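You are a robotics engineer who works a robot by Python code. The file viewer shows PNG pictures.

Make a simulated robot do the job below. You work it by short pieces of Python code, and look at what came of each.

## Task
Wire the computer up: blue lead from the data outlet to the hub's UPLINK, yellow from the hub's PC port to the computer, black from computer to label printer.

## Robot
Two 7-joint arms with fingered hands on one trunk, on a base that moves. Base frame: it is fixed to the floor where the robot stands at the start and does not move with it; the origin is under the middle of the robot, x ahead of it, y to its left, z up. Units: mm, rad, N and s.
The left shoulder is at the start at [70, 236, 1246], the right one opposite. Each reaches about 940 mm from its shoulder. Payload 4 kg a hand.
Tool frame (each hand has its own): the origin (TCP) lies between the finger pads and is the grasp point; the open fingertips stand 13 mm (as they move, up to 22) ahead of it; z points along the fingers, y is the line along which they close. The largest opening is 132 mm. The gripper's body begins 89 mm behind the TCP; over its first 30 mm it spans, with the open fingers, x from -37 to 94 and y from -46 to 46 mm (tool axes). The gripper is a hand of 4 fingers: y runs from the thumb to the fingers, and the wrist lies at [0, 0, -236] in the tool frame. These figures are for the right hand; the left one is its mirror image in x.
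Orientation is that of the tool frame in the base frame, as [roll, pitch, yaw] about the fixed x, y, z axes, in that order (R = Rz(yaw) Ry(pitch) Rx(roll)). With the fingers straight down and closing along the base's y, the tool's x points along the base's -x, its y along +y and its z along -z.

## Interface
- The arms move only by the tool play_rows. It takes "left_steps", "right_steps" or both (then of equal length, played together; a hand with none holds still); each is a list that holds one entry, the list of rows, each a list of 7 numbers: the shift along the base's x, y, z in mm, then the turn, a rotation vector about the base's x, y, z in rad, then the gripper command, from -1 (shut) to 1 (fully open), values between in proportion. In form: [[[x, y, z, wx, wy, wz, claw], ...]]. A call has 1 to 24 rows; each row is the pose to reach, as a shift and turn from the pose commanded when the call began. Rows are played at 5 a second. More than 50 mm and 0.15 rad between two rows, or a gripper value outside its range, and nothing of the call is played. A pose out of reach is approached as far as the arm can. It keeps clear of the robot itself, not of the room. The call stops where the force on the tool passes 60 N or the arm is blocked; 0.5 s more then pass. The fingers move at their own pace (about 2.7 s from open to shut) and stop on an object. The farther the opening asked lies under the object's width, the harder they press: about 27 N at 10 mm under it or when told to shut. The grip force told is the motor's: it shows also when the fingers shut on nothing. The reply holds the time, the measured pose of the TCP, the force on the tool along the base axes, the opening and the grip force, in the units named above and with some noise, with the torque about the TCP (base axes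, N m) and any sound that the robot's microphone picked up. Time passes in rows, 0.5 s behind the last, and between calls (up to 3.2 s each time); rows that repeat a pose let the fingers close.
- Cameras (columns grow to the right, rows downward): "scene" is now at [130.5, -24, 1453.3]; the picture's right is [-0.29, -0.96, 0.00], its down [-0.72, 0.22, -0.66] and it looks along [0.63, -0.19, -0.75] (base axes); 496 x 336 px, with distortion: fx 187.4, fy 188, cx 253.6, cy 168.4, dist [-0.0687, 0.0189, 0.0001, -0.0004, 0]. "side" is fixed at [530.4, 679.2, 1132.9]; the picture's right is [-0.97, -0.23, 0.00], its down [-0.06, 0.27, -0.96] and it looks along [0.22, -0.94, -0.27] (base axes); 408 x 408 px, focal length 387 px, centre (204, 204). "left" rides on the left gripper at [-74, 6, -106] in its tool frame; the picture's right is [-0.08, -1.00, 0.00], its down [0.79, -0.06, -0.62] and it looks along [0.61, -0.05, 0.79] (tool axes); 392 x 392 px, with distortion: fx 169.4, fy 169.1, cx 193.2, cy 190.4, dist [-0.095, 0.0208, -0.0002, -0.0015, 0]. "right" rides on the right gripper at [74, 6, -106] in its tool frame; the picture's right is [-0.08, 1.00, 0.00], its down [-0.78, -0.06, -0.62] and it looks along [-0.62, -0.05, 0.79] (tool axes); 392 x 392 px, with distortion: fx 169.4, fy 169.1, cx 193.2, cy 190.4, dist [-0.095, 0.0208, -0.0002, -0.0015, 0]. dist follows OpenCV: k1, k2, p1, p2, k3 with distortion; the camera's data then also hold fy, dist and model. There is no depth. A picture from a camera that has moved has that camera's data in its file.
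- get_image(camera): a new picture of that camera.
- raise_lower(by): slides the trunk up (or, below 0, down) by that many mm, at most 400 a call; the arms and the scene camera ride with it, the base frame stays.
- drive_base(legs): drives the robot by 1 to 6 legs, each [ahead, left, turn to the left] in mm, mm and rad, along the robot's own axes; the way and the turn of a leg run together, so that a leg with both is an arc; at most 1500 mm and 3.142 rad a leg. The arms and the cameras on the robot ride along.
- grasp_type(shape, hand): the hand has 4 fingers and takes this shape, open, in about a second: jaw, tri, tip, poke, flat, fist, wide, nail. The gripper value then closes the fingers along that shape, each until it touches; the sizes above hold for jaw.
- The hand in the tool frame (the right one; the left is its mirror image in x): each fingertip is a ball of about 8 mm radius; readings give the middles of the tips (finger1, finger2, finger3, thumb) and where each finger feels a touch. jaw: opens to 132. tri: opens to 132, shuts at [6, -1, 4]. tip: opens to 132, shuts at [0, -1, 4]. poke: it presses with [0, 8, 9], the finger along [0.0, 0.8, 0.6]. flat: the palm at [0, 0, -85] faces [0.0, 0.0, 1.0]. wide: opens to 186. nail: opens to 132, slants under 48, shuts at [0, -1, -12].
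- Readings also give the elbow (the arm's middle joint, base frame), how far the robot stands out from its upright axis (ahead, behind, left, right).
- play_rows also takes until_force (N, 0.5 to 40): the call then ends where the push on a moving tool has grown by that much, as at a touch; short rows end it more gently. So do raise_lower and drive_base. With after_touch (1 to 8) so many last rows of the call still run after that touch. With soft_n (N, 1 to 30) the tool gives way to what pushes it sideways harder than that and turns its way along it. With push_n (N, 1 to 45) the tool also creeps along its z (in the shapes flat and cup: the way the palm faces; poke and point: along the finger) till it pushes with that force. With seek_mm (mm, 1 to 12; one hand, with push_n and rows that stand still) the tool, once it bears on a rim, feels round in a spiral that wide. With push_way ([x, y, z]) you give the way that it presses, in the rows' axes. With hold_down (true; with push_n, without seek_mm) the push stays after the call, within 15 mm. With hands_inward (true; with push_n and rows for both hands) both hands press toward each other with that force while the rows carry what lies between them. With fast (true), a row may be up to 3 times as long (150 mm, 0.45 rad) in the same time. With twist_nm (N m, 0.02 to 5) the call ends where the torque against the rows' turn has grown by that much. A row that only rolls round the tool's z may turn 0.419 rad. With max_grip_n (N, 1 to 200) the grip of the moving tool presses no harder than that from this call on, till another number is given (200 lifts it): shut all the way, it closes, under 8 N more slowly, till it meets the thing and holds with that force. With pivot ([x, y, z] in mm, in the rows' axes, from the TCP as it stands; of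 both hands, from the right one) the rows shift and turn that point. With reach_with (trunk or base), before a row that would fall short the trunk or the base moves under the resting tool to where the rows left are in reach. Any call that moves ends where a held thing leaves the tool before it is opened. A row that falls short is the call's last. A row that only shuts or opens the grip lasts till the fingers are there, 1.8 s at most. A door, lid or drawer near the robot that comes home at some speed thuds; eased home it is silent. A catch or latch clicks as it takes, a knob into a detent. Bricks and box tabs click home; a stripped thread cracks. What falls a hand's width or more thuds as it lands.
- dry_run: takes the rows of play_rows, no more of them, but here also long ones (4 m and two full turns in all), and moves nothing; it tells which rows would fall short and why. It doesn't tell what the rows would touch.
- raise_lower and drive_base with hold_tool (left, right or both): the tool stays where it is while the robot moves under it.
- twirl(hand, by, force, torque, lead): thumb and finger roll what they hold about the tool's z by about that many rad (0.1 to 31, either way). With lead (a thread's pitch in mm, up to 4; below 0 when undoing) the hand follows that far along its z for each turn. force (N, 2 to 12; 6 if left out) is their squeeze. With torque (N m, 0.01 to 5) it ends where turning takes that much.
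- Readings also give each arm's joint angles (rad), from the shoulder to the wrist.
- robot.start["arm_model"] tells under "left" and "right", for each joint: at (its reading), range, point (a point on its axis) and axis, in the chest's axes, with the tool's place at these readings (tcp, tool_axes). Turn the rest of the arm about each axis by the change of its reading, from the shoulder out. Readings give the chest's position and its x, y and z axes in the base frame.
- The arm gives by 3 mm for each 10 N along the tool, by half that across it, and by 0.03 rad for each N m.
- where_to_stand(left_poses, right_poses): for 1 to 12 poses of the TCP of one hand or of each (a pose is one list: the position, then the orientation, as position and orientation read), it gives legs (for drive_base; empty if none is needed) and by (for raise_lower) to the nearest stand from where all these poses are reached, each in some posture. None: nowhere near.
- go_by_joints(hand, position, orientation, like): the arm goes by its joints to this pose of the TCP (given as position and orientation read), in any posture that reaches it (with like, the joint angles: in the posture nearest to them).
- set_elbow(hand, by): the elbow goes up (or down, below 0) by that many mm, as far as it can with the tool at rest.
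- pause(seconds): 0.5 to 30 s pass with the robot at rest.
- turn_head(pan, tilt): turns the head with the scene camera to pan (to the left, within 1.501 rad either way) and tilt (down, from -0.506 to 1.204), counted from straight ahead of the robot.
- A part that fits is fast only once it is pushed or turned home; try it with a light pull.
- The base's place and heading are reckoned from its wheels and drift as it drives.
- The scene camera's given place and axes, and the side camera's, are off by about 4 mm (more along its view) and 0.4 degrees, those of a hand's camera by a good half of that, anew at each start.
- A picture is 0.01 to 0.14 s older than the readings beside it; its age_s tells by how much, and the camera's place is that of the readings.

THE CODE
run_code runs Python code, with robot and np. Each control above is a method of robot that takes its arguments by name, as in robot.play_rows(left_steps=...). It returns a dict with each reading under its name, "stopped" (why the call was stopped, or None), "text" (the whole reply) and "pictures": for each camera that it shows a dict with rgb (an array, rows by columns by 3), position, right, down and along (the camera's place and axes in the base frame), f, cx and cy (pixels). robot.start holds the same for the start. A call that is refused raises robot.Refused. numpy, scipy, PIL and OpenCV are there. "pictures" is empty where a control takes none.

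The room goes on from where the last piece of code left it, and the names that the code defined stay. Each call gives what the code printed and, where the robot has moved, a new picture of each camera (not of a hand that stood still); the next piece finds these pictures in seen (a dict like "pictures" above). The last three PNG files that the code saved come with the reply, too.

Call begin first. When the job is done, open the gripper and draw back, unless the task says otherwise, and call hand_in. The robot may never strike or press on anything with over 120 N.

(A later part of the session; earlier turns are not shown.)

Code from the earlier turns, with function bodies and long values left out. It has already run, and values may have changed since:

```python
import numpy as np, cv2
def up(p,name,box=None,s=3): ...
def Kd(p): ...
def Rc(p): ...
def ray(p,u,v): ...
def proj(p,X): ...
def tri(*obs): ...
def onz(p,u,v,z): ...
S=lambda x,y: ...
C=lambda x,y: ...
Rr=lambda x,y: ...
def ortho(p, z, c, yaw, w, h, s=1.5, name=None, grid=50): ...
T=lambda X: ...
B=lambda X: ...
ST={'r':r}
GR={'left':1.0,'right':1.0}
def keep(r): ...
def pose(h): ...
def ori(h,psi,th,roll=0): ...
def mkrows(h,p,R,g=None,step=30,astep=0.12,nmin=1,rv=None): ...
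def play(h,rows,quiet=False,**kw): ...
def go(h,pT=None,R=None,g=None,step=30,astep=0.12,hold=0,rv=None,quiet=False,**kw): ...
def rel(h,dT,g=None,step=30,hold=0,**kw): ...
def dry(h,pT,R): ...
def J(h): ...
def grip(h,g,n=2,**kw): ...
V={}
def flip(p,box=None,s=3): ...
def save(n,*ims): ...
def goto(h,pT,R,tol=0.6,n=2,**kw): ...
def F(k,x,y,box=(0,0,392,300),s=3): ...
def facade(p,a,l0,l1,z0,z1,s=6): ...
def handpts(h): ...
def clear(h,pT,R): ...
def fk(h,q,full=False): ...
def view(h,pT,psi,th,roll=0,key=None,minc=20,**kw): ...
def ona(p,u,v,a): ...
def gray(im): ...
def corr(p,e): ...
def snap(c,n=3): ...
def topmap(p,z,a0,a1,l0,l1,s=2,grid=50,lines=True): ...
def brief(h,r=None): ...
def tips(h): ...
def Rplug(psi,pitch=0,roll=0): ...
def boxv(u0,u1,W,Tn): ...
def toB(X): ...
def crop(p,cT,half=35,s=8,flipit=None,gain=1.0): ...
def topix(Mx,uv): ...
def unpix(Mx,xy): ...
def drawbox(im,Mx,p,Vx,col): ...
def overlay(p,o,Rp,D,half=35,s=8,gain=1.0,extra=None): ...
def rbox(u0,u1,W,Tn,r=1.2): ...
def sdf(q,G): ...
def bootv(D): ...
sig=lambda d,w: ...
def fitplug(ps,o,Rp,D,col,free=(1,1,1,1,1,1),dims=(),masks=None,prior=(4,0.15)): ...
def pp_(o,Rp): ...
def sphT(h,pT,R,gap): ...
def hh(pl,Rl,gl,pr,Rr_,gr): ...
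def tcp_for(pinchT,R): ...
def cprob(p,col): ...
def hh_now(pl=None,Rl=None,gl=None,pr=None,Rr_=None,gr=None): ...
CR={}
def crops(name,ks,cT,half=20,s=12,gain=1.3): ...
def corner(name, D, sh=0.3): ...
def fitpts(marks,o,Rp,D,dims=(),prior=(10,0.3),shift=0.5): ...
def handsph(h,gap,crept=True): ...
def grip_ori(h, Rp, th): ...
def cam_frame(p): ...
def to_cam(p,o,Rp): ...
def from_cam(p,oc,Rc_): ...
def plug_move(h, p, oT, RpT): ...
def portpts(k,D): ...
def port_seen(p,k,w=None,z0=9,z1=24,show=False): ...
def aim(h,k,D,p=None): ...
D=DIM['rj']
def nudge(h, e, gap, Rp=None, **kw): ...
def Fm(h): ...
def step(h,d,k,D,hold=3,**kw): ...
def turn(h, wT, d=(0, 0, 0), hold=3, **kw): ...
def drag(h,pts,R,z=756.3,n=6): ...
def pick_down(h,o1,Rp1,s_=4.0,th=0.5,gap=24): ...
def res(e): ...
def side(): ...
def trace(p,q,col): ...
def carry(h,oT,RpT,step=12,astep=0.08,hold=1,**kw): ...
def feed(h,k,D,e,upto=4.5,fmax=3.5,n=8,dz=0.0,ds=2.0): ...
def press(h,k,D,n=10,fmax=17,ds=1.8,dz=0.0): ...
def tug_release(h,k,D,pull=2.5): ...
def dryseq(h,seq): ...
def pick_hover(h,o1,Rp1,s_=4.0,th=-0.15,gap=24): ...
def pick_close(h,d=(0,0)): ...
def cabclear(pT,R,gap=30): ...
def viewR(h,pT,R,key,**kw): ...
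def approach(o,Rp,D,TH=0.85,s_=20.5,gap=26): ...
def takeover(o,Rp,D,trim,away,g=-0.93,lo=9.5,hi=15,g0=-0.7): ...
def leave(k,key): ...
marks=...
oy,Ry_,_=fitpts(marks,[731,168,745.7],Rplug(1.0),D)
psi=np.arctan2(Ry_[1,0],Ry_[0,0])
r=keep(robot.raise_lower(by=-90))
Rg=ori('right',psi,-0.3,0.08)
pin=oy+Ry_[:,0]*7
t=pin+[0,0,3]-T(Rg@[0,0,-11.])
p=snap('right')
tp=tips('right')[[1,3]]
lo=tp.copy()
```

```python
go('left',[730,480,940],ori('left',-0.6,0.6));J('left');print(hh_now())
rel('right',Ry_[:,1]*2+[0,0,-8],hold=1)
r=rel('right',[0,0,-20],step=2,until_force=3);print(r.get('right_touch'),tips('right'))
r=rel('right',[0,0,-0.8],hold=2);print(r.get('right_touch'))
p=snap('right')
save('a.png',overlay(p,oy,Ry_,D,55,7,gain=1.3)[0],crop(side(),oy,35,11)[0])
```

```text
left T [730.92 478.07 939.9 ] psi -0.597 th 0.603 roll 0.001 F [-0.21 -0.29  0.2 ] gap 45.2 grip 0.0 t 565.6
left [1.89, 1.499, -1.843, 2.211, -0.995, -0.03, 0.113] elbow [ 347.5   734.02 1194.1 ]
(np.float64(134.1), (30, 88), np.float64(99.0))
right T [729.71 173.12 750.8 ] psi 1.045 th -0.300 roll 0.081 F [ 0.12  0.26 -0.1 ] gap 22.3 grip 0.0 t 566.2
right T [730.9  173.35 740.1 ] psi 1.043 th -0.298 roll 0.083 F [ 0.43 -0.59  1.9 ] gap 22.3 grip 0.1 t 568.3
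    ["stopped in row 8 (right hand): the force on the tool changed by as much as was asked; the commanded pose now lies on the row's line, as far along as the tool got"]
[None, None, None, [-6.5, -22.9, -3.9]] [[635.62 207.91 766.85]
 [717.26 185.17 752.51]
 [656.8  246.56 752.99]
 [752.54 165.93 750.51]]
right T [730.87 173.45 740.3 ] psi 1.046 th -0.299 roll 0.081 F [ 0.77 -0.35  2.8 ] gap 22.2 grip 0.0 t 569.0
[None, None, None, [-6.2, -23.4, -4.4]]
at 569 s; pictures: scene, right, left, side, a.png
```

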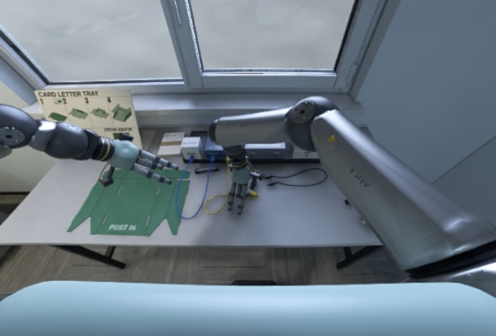

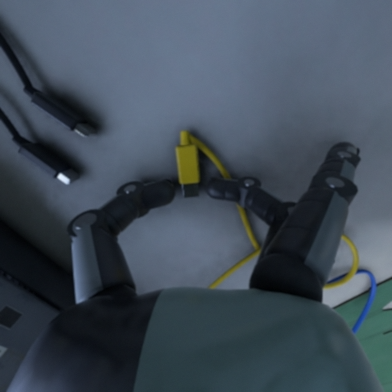

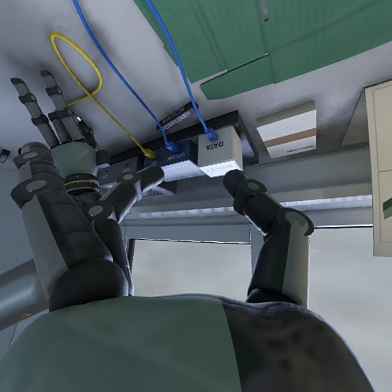

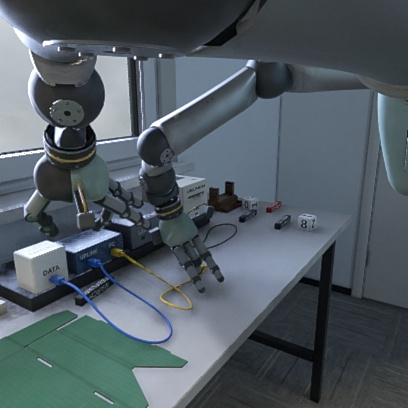

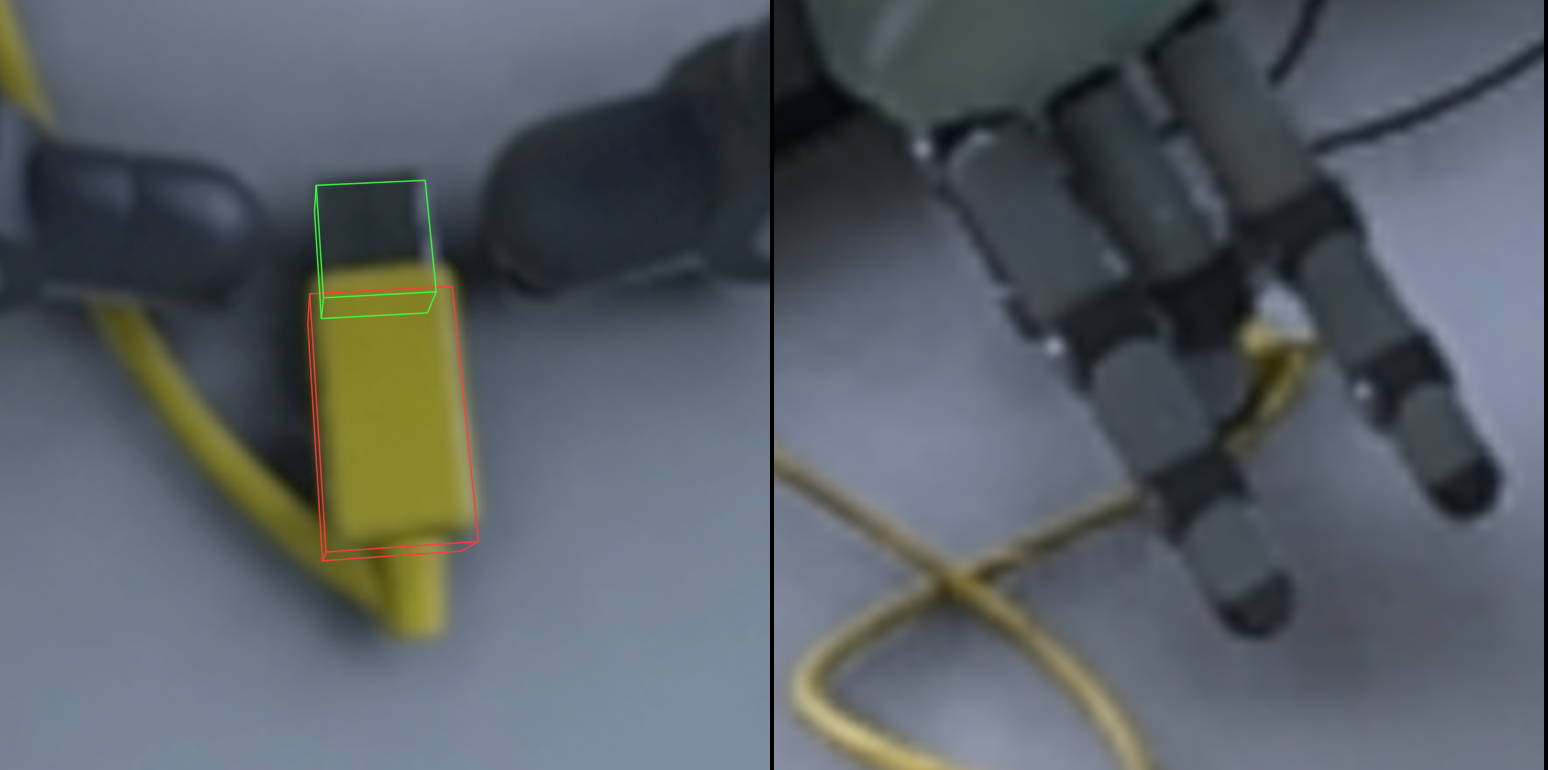

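```python
rel('right',[0,0,1.5],quiet=True)
r=rel('right',-Ry_[:,0]*8.5,step=3,hold=1)
r=rel('right',[0,0,-4],step=1,until_force=2.5);print(r.get('right_touch'),tips('right'))
pa=snap('right');c=T(pose('right')[0])+[0,0,8]
r=grip('right',-1,3,max_grip_n=10);brief('right');print(r.get('right_touch'),r['right_fingertips'])
pb=snap('right')
r=rel('right',[0,0,24],step=6,hold=2);print(r.get('right_touch'),r['right_fingertips'])
pc=snap('right')
save('a.png',crop(pa,c,40,6,gain=1.4)[0],crop(pb,c,40,6,gain=1.4)[0],crop(pc,c+[0,0,24],40,6,gain=1.4)[0])
save('b.png',crop(side(),c+[0,0,15],35,11)[0])
```

```text
right T [726.18 166.26 740.8 ] psi 1.046 th -0.299 roll 0.081 F [-0.32 -0.01  0.5 ] gap 22.2 grip 0.0 t 570.7
right T [725.46 167.06 740.5 ] psi 1.044 th -0.299 roll 0.082 F [0.1  0.89 0.9 ] gap 22.2 grip 0.0 t 571.8
    ["stopped in row 3 (right hand): the force on the tool changed by as much as was asked; the commanded pose now lies on the row's line, as far along as the tool got"]
[None, None, None, [-5.9, -23.6, -4.1]] [[630.12 201.53 767.17]
 [711.8  178.87 752.89]
 [651.26 240.18 753.27]
 [746.86 159.13 750.36]]
right T [725.28 165.82 740.1 ] psi 1.044 th -0.296 roll 0.091 F [-1.03  0.47  2.2 ] gap 9.9 grip 10.0 t 573.7
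[None, [0.5, 5.6, -12.2], [-25.5, 90.9, 2.7], [0.1, -8.1, -12.2]] [[22.7, 83.3, 1.9], [-0.2, 12.0, -11.5], [-23.3, 91.9, -3.5], [0.2, -14.6, -13.1]]
right T [726.59 166.3  762.3 ] psi 1.043 th -0.299 roll 0.083 F [ 0.33 -0.3   0.3 ] gap 10.0 grip 10.1 t 575.1
[None, [0.5, 5.6, -11.7], None, [-0.1, -8.1, -11.9]] [[22.8, 78.0, 3.6], [-0.2, 12.0, -11.5], [-23.1, 77.8, 4.0], [0.2, -14.6, -13.1]]
at 575 s; pictures: scene, right, side, a.png, b.png
```

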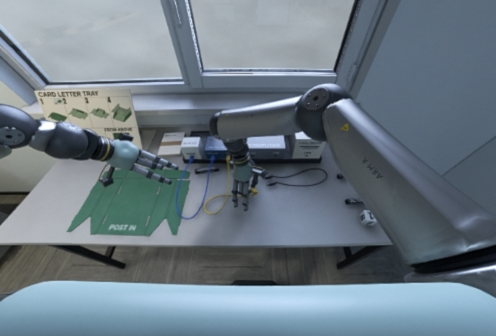

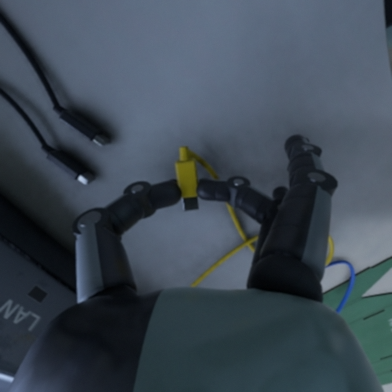

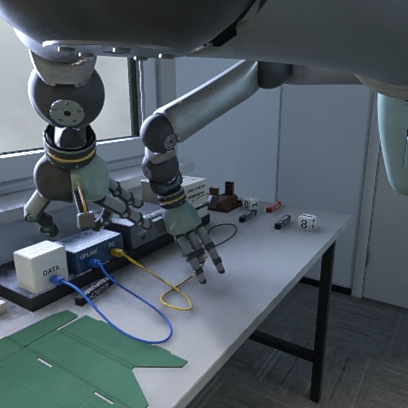

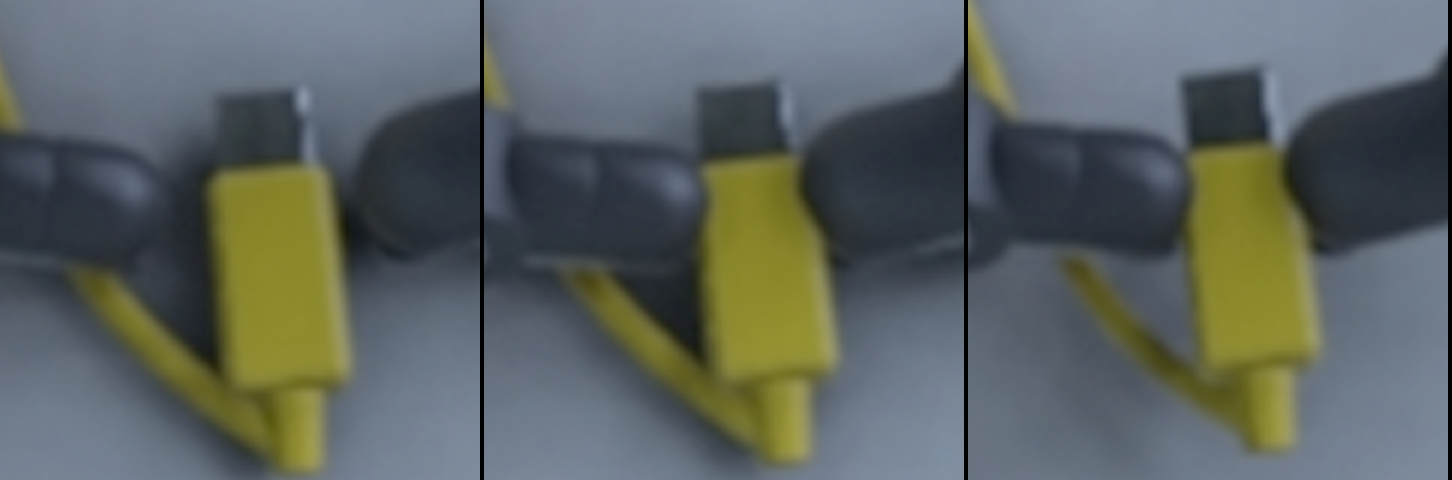

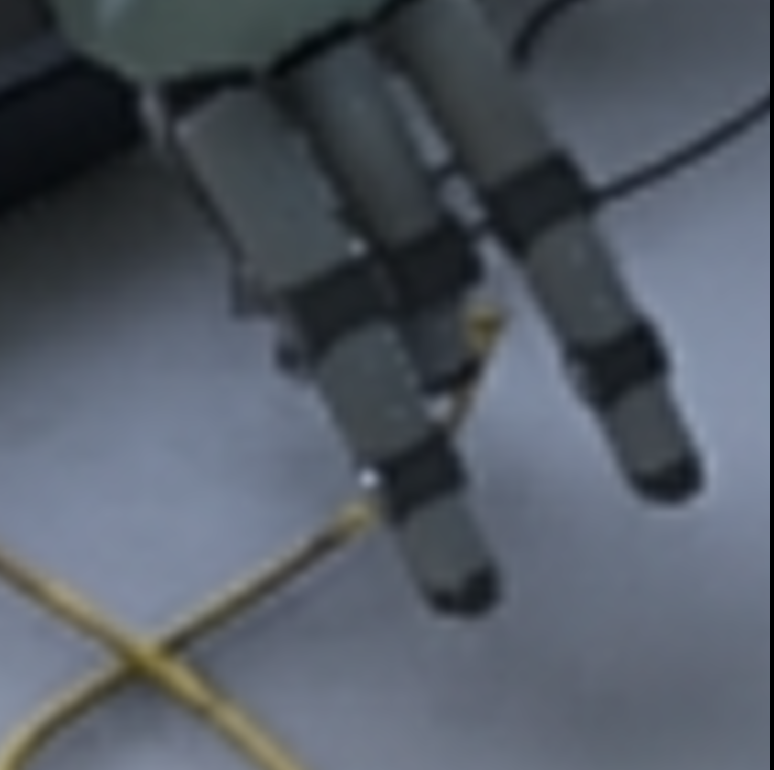

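```python
go('right',[728,160,790],ori('right',0.3,-0.3,0.04),step=10,astep=.08)
r=go('right',[735,140,800],ori('right',-0.6,-0.3,0),step=10,astep=.08)
if not r['stopped']: r=go('right',[740,130,835],ori('right',-1.3,-0.35,0),step=10,astep=.08,hold=2)
print(r.get('right_touch'),r['right_fingertips']);J('right')
c=T(pose('right')[0])+[0,0,8]
save('a.png',crop(snap('right'),c,60,6,gain=1.4)[0],crop(side(),c+[0,60,-30],80,5)[0])
```

```text
right T [729.32 160.71 791.6 ] psi 0.296 th -0.298 roll 0.038 F [ 0.79 -0.98 -0.8 ] gap 10.0 grip 10.2 t 577.6
right T [734.28 137.69 799.8 ] psi -0.594 th -0.302 roll -0.003 F [-0.84  0.54  0.1 ] gap 10.0 grip 10.1 t 580.4
right T [739.56 129.84 835.1 ] psi -1.304 th -0.353 roll -0.001 F [-0.73 -0.06 -0.4 ] gap 9.9 grip 9.4 t 582.6
[None, [0.8, 5.2, -11.4], None, [0.4, -7.4, -11.7]] [[22.8, 78.0, 3.6], [-0.2, 12.0, -11.5], [-23.1, 77.8, 4.0], [0.2, -14.6, -13.1]]
right [1.511, 0.483, -1.656, 1.639, -1.185, 0.162, 2.473] elbow [ 612.95 -216.34 1166.7 ]
at 583 s; pictures: scene, right, side, a.png
```

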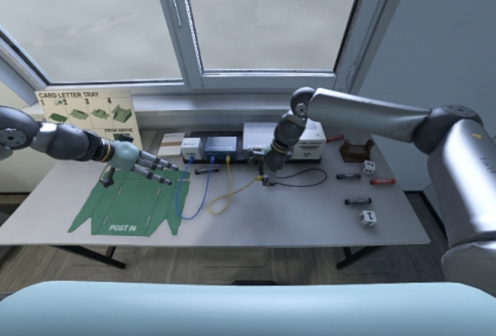

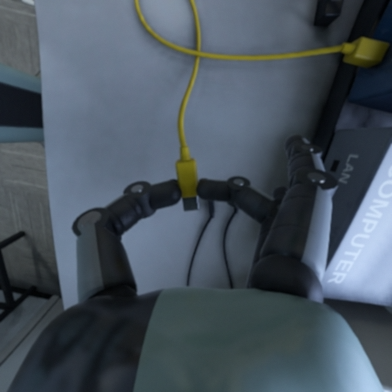

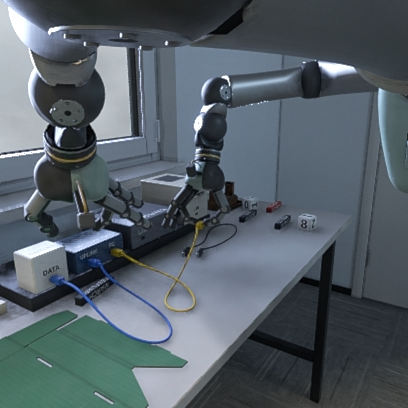

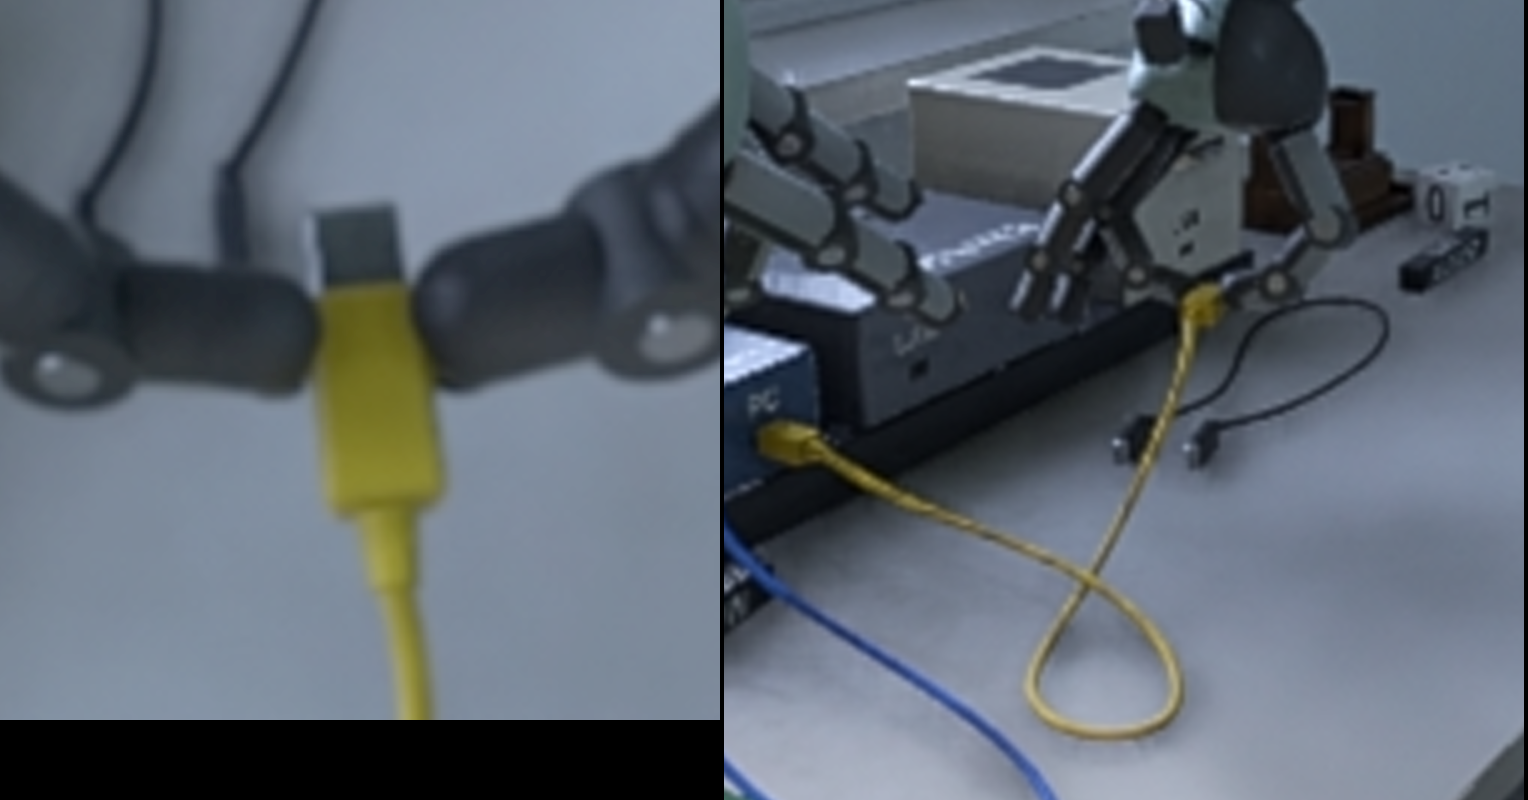

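```python
_hs=handsph
def handsph(h,gap,crept=True):
    S_=_hs(h,gap,crept)
    if ST['r'][h+'_shape']=='nail':
        y=gap/2;i=0
        for pts in [(([0,y+7,-11.5],8.5),([0,y+30,-16],10),([0,y+42,-45],11),([0,26,-88],12)),(([0,-y-9,-12.5],9.5),([0,-y-31,-20],11),([0,-y-48,-50],13),([0,-26,-90],14))]:
            for (p,r1),(q,r2) in zip(pts[:-1],pts[1:]):
                for t_ in np.linspace(0,1,5): S_[i]=np.r_[np.array(p)*(1-t_)+np.array(q)*t_,r1*(1-t_)+r2*t_];i+=1
    return S_
pr,Rr_=pose('right');pinch=T(pr+Rr_@[0,-1,-12]);print(pinch)
Rp=Rplug(-1.3,0.05,0);o=pinch+Rp[:,0]*4-[0,0,4.5]
Rl=grip_ori('left',Rp,0.85)
plan=[('h3',o-Rp[:,0]*70+[0,0,30]+Rp[:,1]*15,ori('left',-1.85,0.7)),('h2',o-Rp[:,0]*75+[0,0,35]-Rp[:,1]*25,ori('left',-0.9,0.65)),('h1',o-Rp[:,0]*55+[0,0,22],Rl)]
for k,pT,R_ in plan: print(k,pT,hh_now(pT,R_),clear('left',pT,R_))
```

```text
[739.69 125.57 846.36]
h3 [736.51 193.1  868.56] (np.float64(17.7), (17, 77), np.float64(17.7)) (np.float64(113.2), np.float64(68.5))
h2 [696.63 187.21 873.31] (np.float64(28.6), (60, 24), np.float64(28.6)) (np.float64(119.1), np.float64(118.9))
h1 [726.06 174.65 861.31] (np.float64(27.2), (15, 76), np.float64(27.2)) (np.float64(100.5), np.float64(75.0))
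at 583 s; pictures: none, as the robot has not moved
```

```python
go('left',[735,280,900],ori('left',-1.6,0.7),quiet=True)
for k,pT,R_ in plan:
    viewR('left',pT,R_,k,step=15);J('left')
crops('a.png',['h1','h2','h3'],o-Rp[:,0]*15,25,10)
```

```text
left [1.665, 0.674, -1.915, 1.71, -0.747, 0.513, -0.667] elbow [ 580.65  584.79 1200.6 ]
left [1.595, 0.782, -1.836, 2.272, -0.768, -0.456, 0.377] elbow [ 561.14  613.91 1191.3 ]
left [1.422, 0.909, -1.84, 2.035, -0.382, -0.007, -0.318] elbow [ 525.    648.13 1148.1 ]
at 592 s; pictures: scene, left, side, a.png
```

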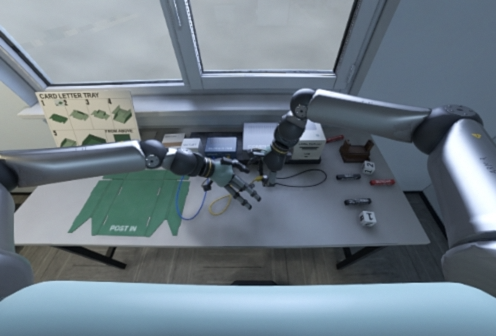

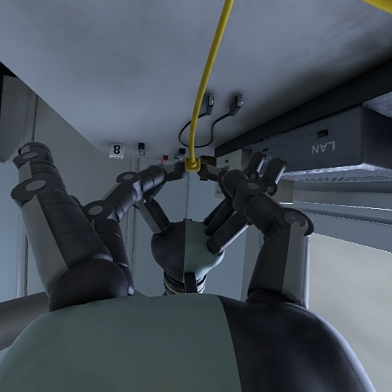

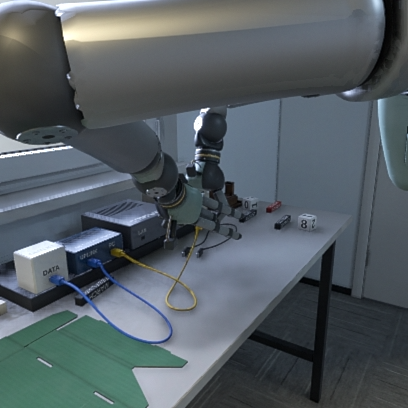

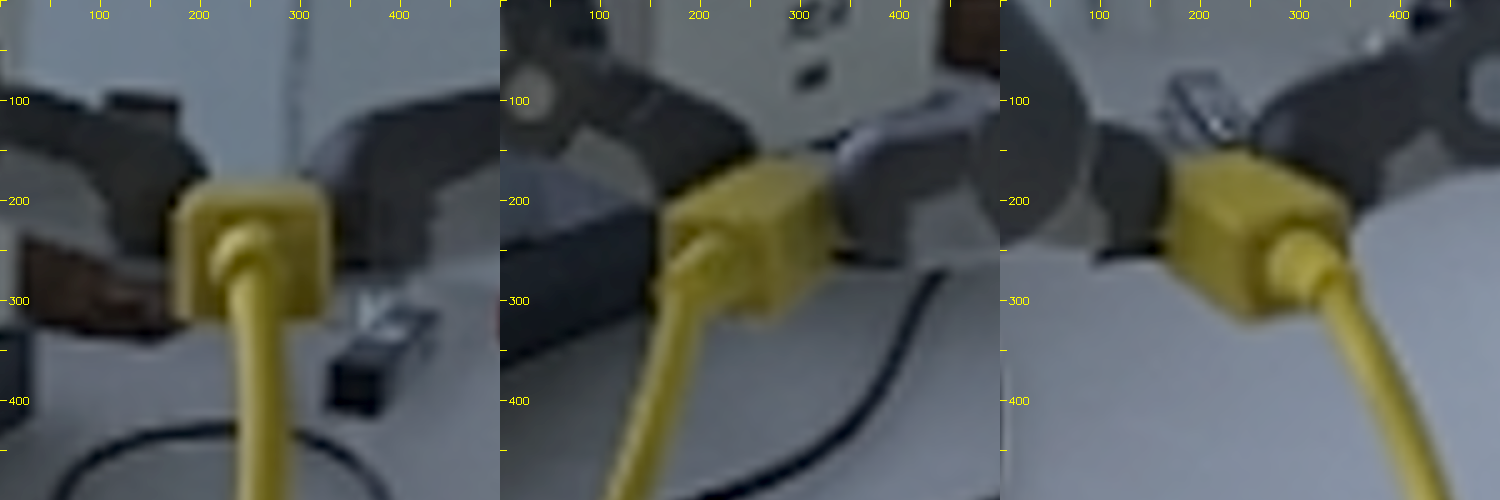

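```python
marks={'h1':dict(rtl=(175,203),rtr=(332,205),rbr=(326,324),rbl=(174,322),ftl=(196,182),ftr=(318,183)),
'h2':dict(rtl=(161,206),rtr=(272,228),rbr=(268,322),ftl=(252,153),ftr=(335,163),fbr=(335,242)),
'h3':dict(rtl=(248,222),rtr=(354,200),rbl=(245,325),ftl=(170,162),ftr=(258,150),fbl=(168,250))}
o,Rp,_=fitpts(marks,o,Rp,D);pp_(o,Rp);print((tips('right')[[1,3]]-o)@Rp)
save('b.png',*[overlay(V[k],o,Rp,D,30,8)[0] for k in ['h1','h2','h3']])
approach(o,Rp,D,TH=0.85,s_=22.0)
save('c.png',crop(snap('right'),o,45,8,gain=1.5)[0])
```

```text
rms px 0.59 shifts [ 0.06 -1.58  0.32  0.69 -0.42  0.29] sd [1.25 0.6  0.82] [1.   0.62 1.  ]
plug o [739.33 123.3  842.85] psi -1.268 pitch -0.012 roll -0.041
[[ -1.41  13.81   3.31]
 [ -2.15 -12.82   3.87]]
[731.51 147.02 845.79] (np.float64(1.8), (0, 15), np.float64(11.4))
left T [728.01 161.93 861.2 ] psi -1.268 th 0.832 roll -0.043 F [ 1.03  0.38 -0.6 ] gap 31.2 grip 0.1 t 594.5
left T [731.   149.06 847.1 ] psi -1.266 th 0.845 roll -0.039 F [-0.33  0.3  -0.5 ] gap 25.1 grip 0.1 t 597.1
[[-23.58 -21.22   0.59]
 [-24.04  22.68   0.86]] None
at 597 s; pictures: scene, left, side, b.png, a.png, c.png
```

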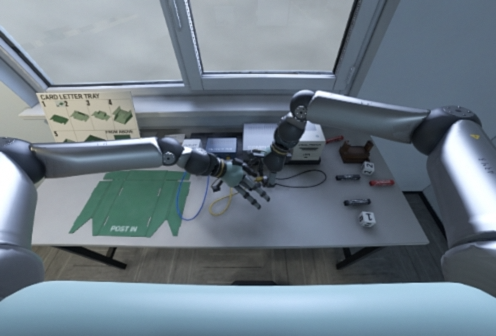

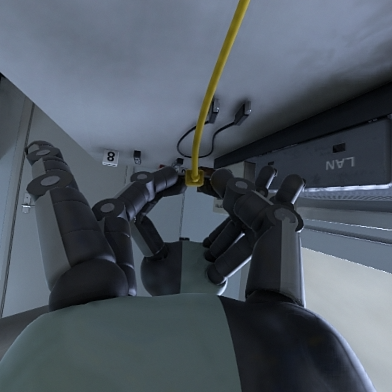

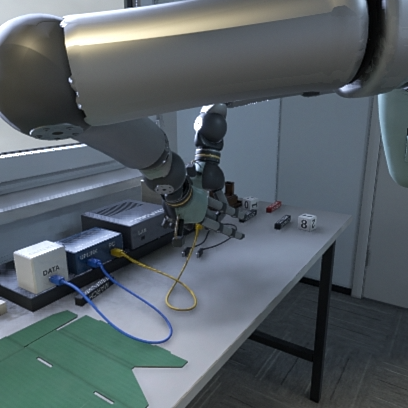

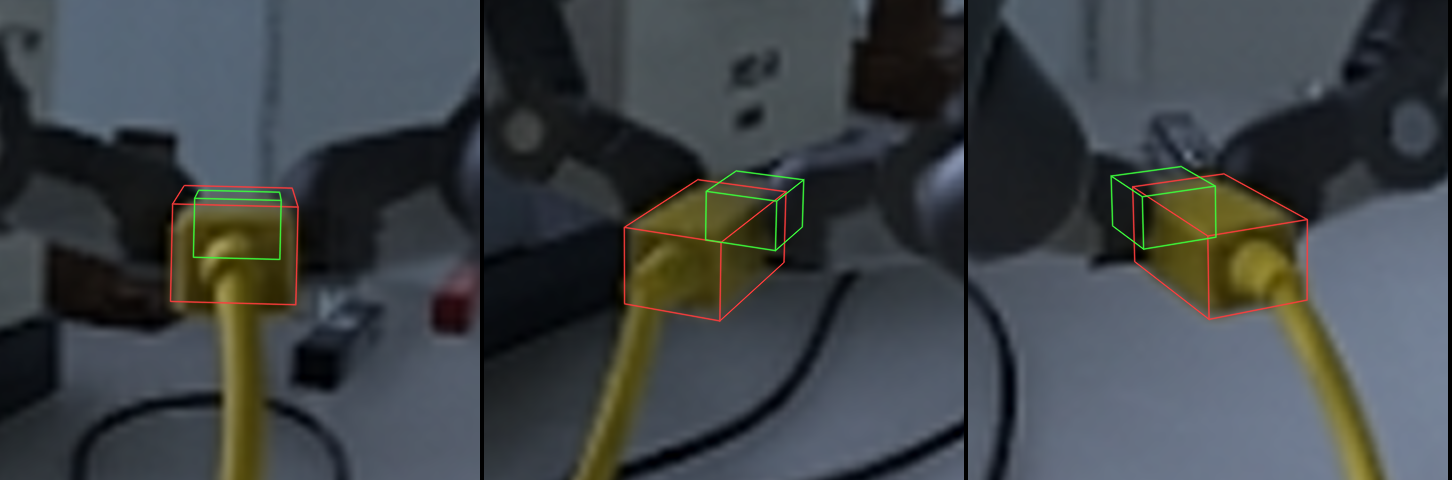

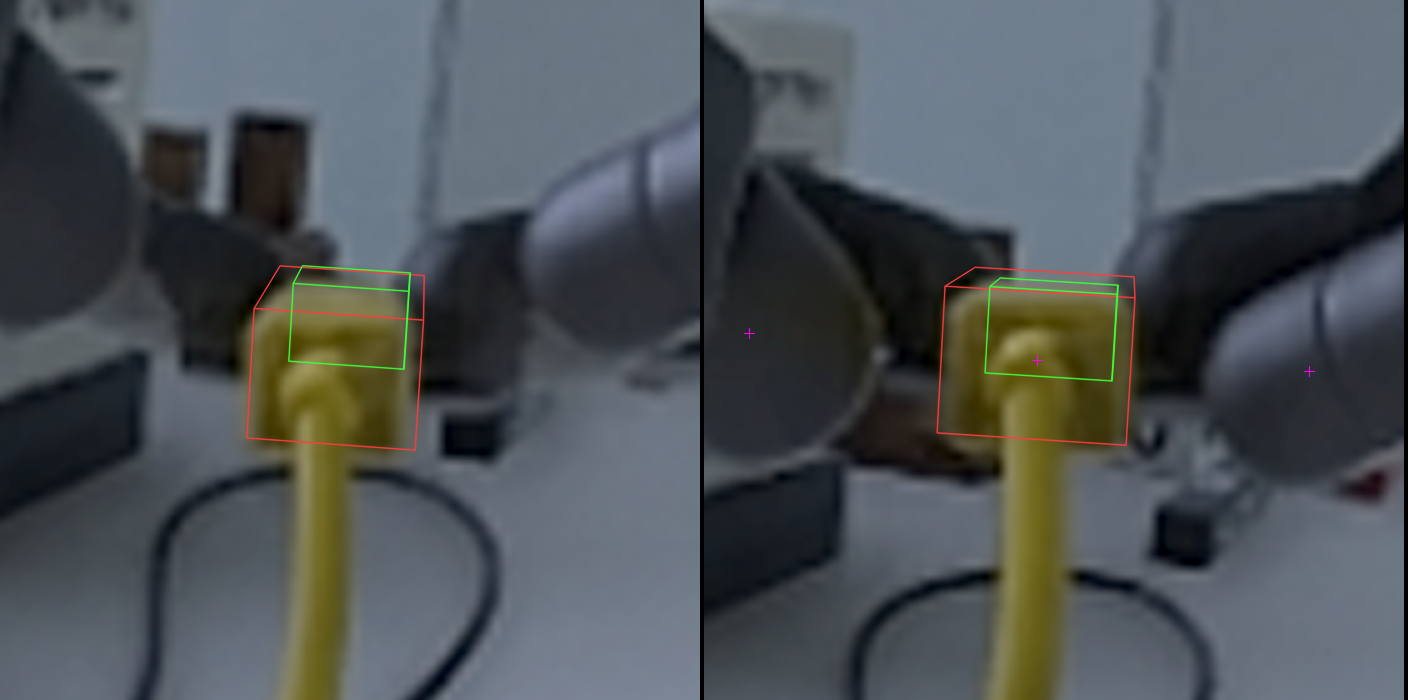

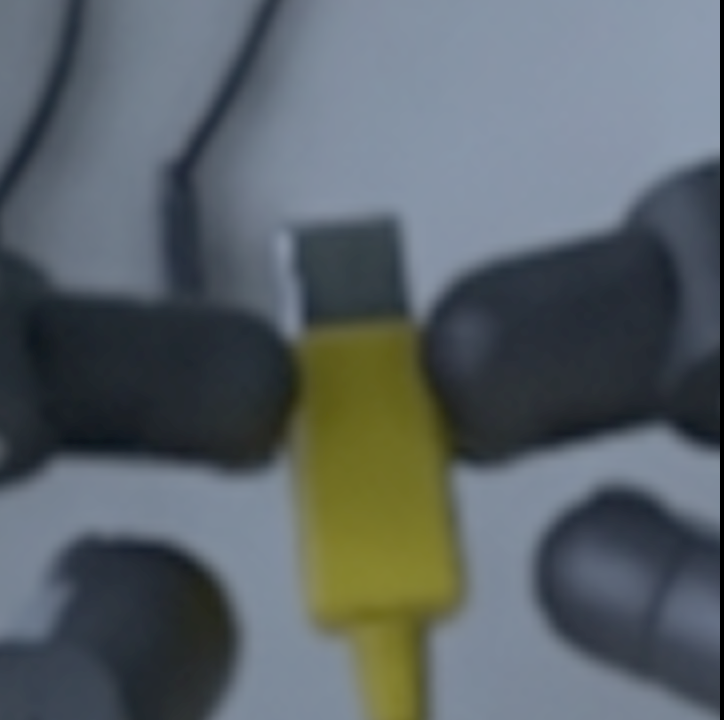

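```python
V['hr']=snap('right');_,CR['hr']=crop(V['hr'],o,45,8)
o3,Rp3,_=fitpts({'hr':dict(ftl=(301,333),ftr=(417,320),rtl=(311,630),rtr=(466,612))},o,Rp,D,prior=(4,[0.01,0.01,0.2]),shift=0.01);pp_(o3,Rp3)
turn('left',[0,0,-0.025],d=Rp@np.array([2.0,0,-0.9]),hold=2)
grip('left',-0.7,3)
V['h6']=snap('left')
save('a.png',crop(V['h6'],o-Rp[:,0]*8,30,12,gain=1.4)[0],crop(snap('right'),o,45,8,gain=1.5)[0]);print((tips('left')[[1,3]]-o)@Rp,ST['r'].get('left_touch'),ST['r'].get('right_touch'))
```

```text
rms px 1.53 shifts [0. 0.] sd [0.5  1.11 1.83] [0.57 0.61 1.78]
plug o [739.52 123.65 846.64] psi -1.285 pitch -0.008 roll -0.041
left T [733.29 146.07 845.4 ] psi -1.290 th 0.837 roll -0.038 F [-0.88 -0.22 -0.4 ] gap 25.1 grip 0.0 t 597.8
[[-20.26 -17.07  -1.57]
 [-20.58  19.65  -0.32]] None [None, [0.2, 5.2, -11.7], None, [-0.1, -7.9, -11.8]]
at 599 s; pictures: scene, left, side, a.png
```

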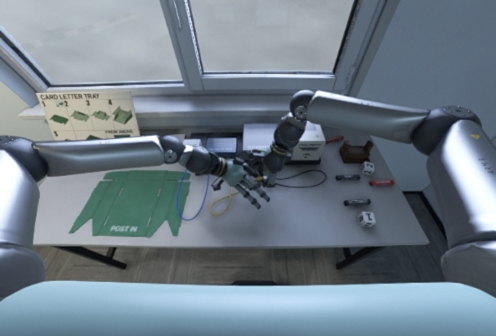

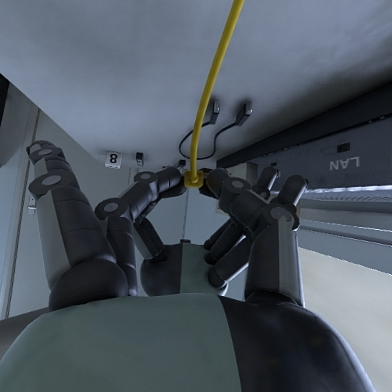

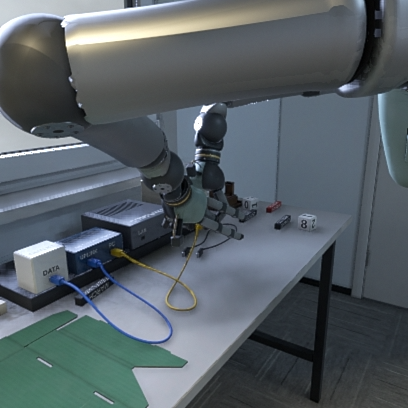

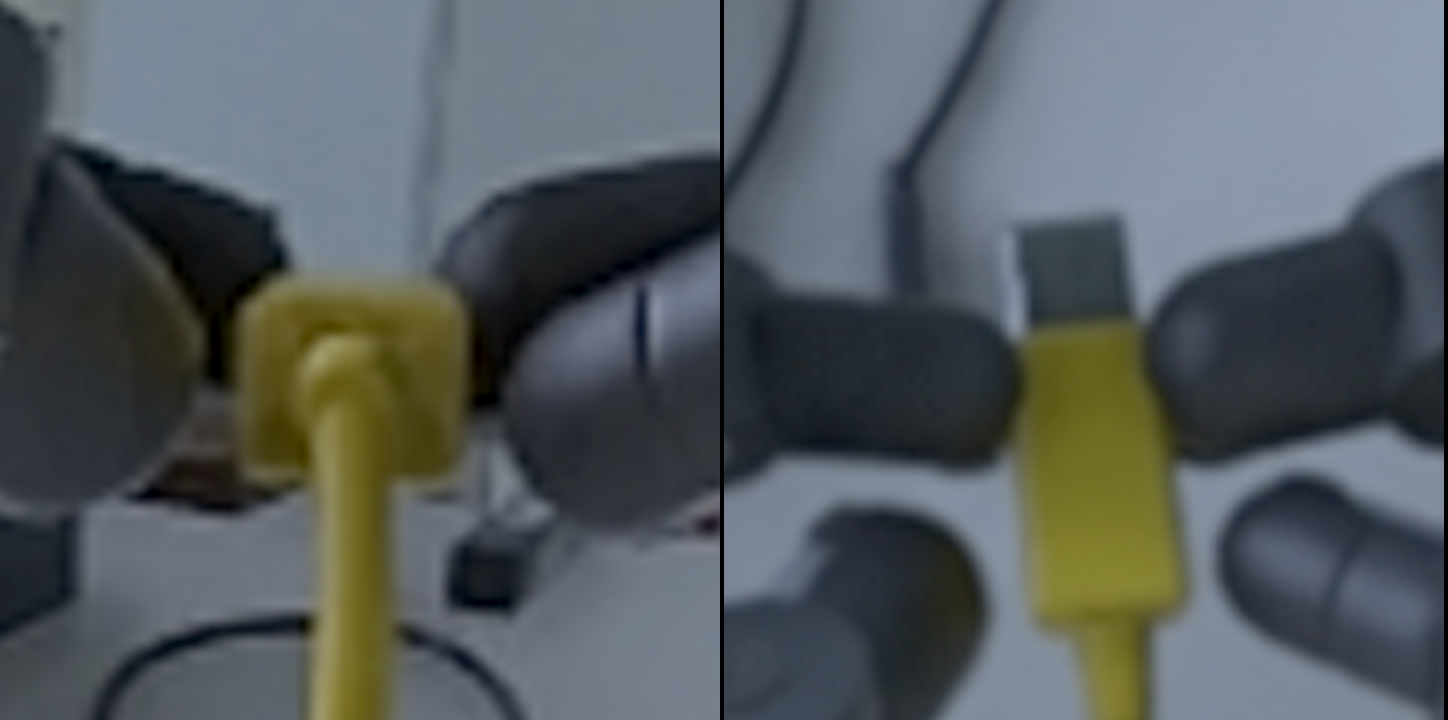

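```python
turn('left',Rp@np.array([-0.05,0,-0.055]),d=Rp@np.array([0.9,0,0.2]),hold=3)
V['h6']=snap('left');pr0=snap('right')
r=grip('left',-0.93,6,max_grip_n=25);brief('left');print(r.get('left_touch'),r['left_fingertips'],r['right_wrist_force'],r.get('right_touch'))
save('a.png',crop(V['h6'],o-Rp[:,0]*8,30,10,gain=1.4)[0],crop(pr0,o,37,8,gain=1.5)[0])
save('b.png',crop(snap('left'),o-Rp[:,0]*8,30,10,gain=1.4)[0],crop(snap('right'),o,37,8,gain=1.5)[0])
```

```text
left T [733.18 144.64 844.9 ] psi -1.346 th 0.848 roll -0.091 F [0.77 0.5  0.2 ] gap 18.7 grip 0.0 t 600.3
left T [733.38 144.39 844.6 ] psi -1.346 th 0.848 roll -0.091 F [ 1.35 -1.63 -0.8 ] gap 12.2 grip 19.9 t 602.2
[None, [-0.3, 7.2, 3.8], None, [-0.1, -7.1, 2.0]] [[-22.7, 82.7, 2.4], [-0.4, 12.2, 3.6], [22.6, 78.9, 2.8], [0.5, -13.4, 3.1]] [0.0, 1.6, 0.7] [None, [0.1, 6.1, -11.7], None, [1.6, -9.4, -11.5]]
at 602 s; pictures: scene, left, side, a.png, b.png
```

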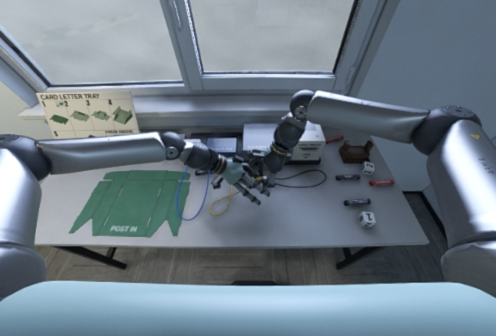

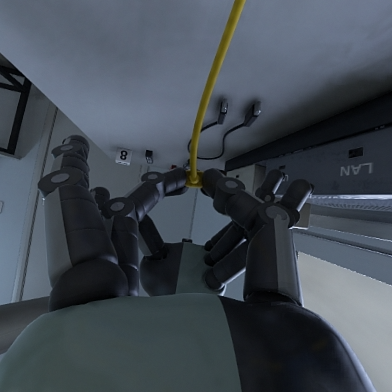

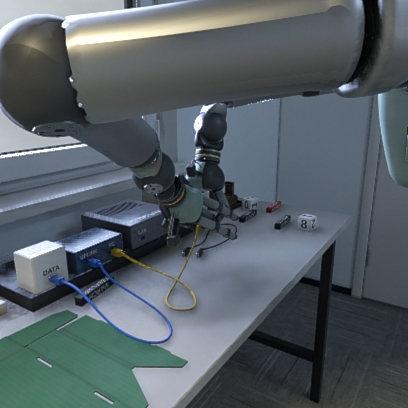

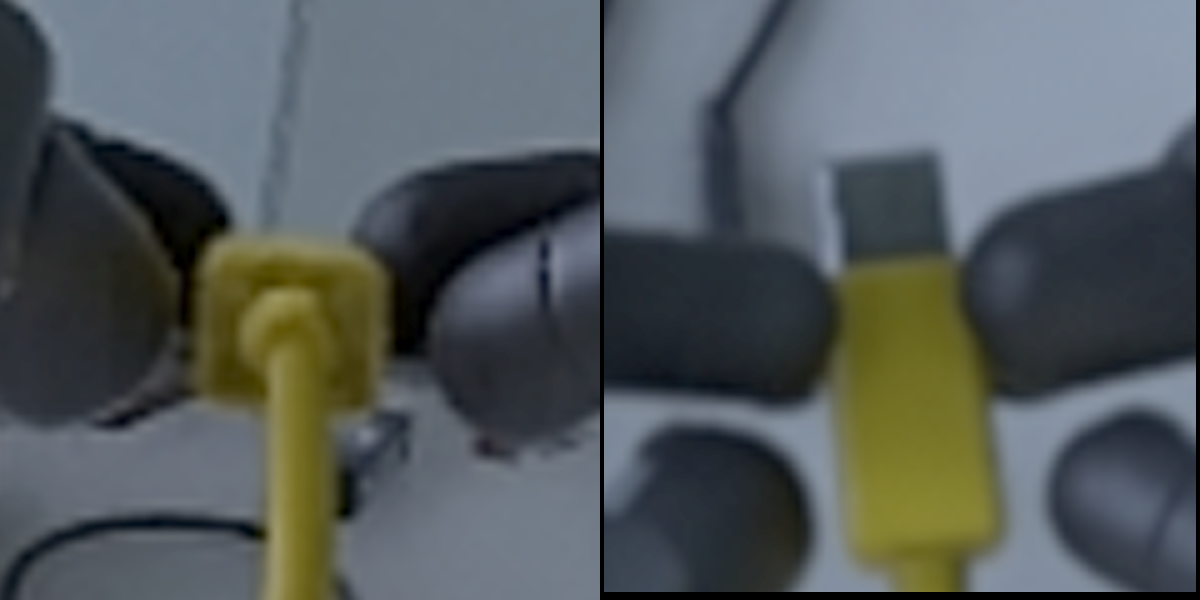

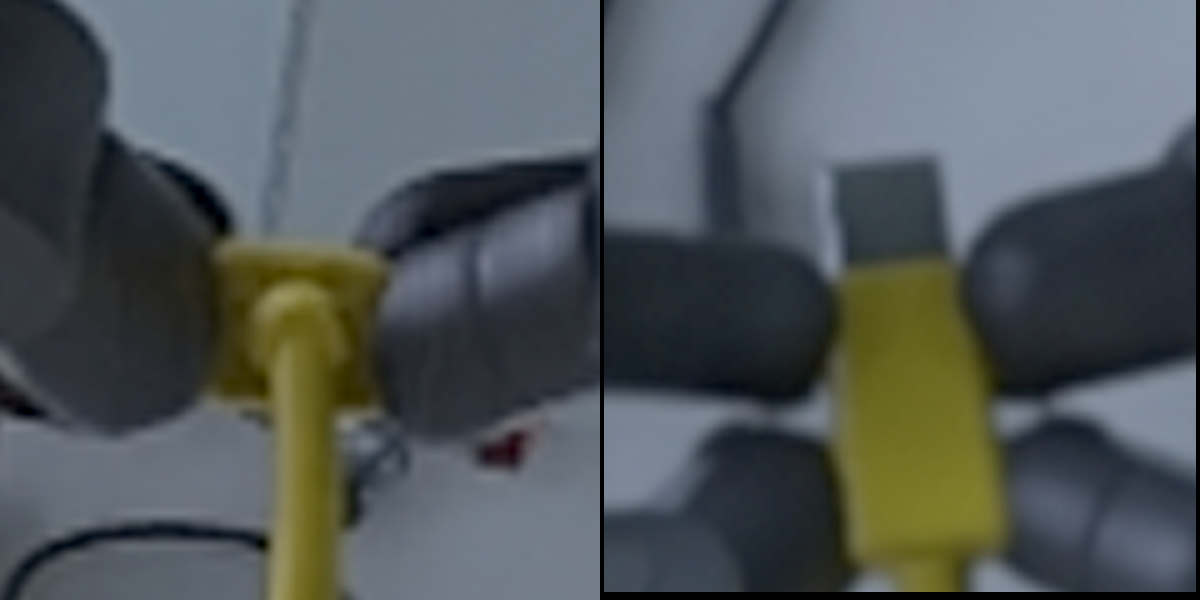

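```python
import inspect
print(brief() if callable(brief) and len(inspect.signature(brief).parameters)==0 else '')
print(o, Rp)
```

```text
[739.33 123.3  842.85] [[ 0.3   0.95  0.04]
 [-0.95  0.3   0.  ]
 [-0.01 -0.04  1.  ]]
at 602 s; pictures: none, as the robot has not moved
```

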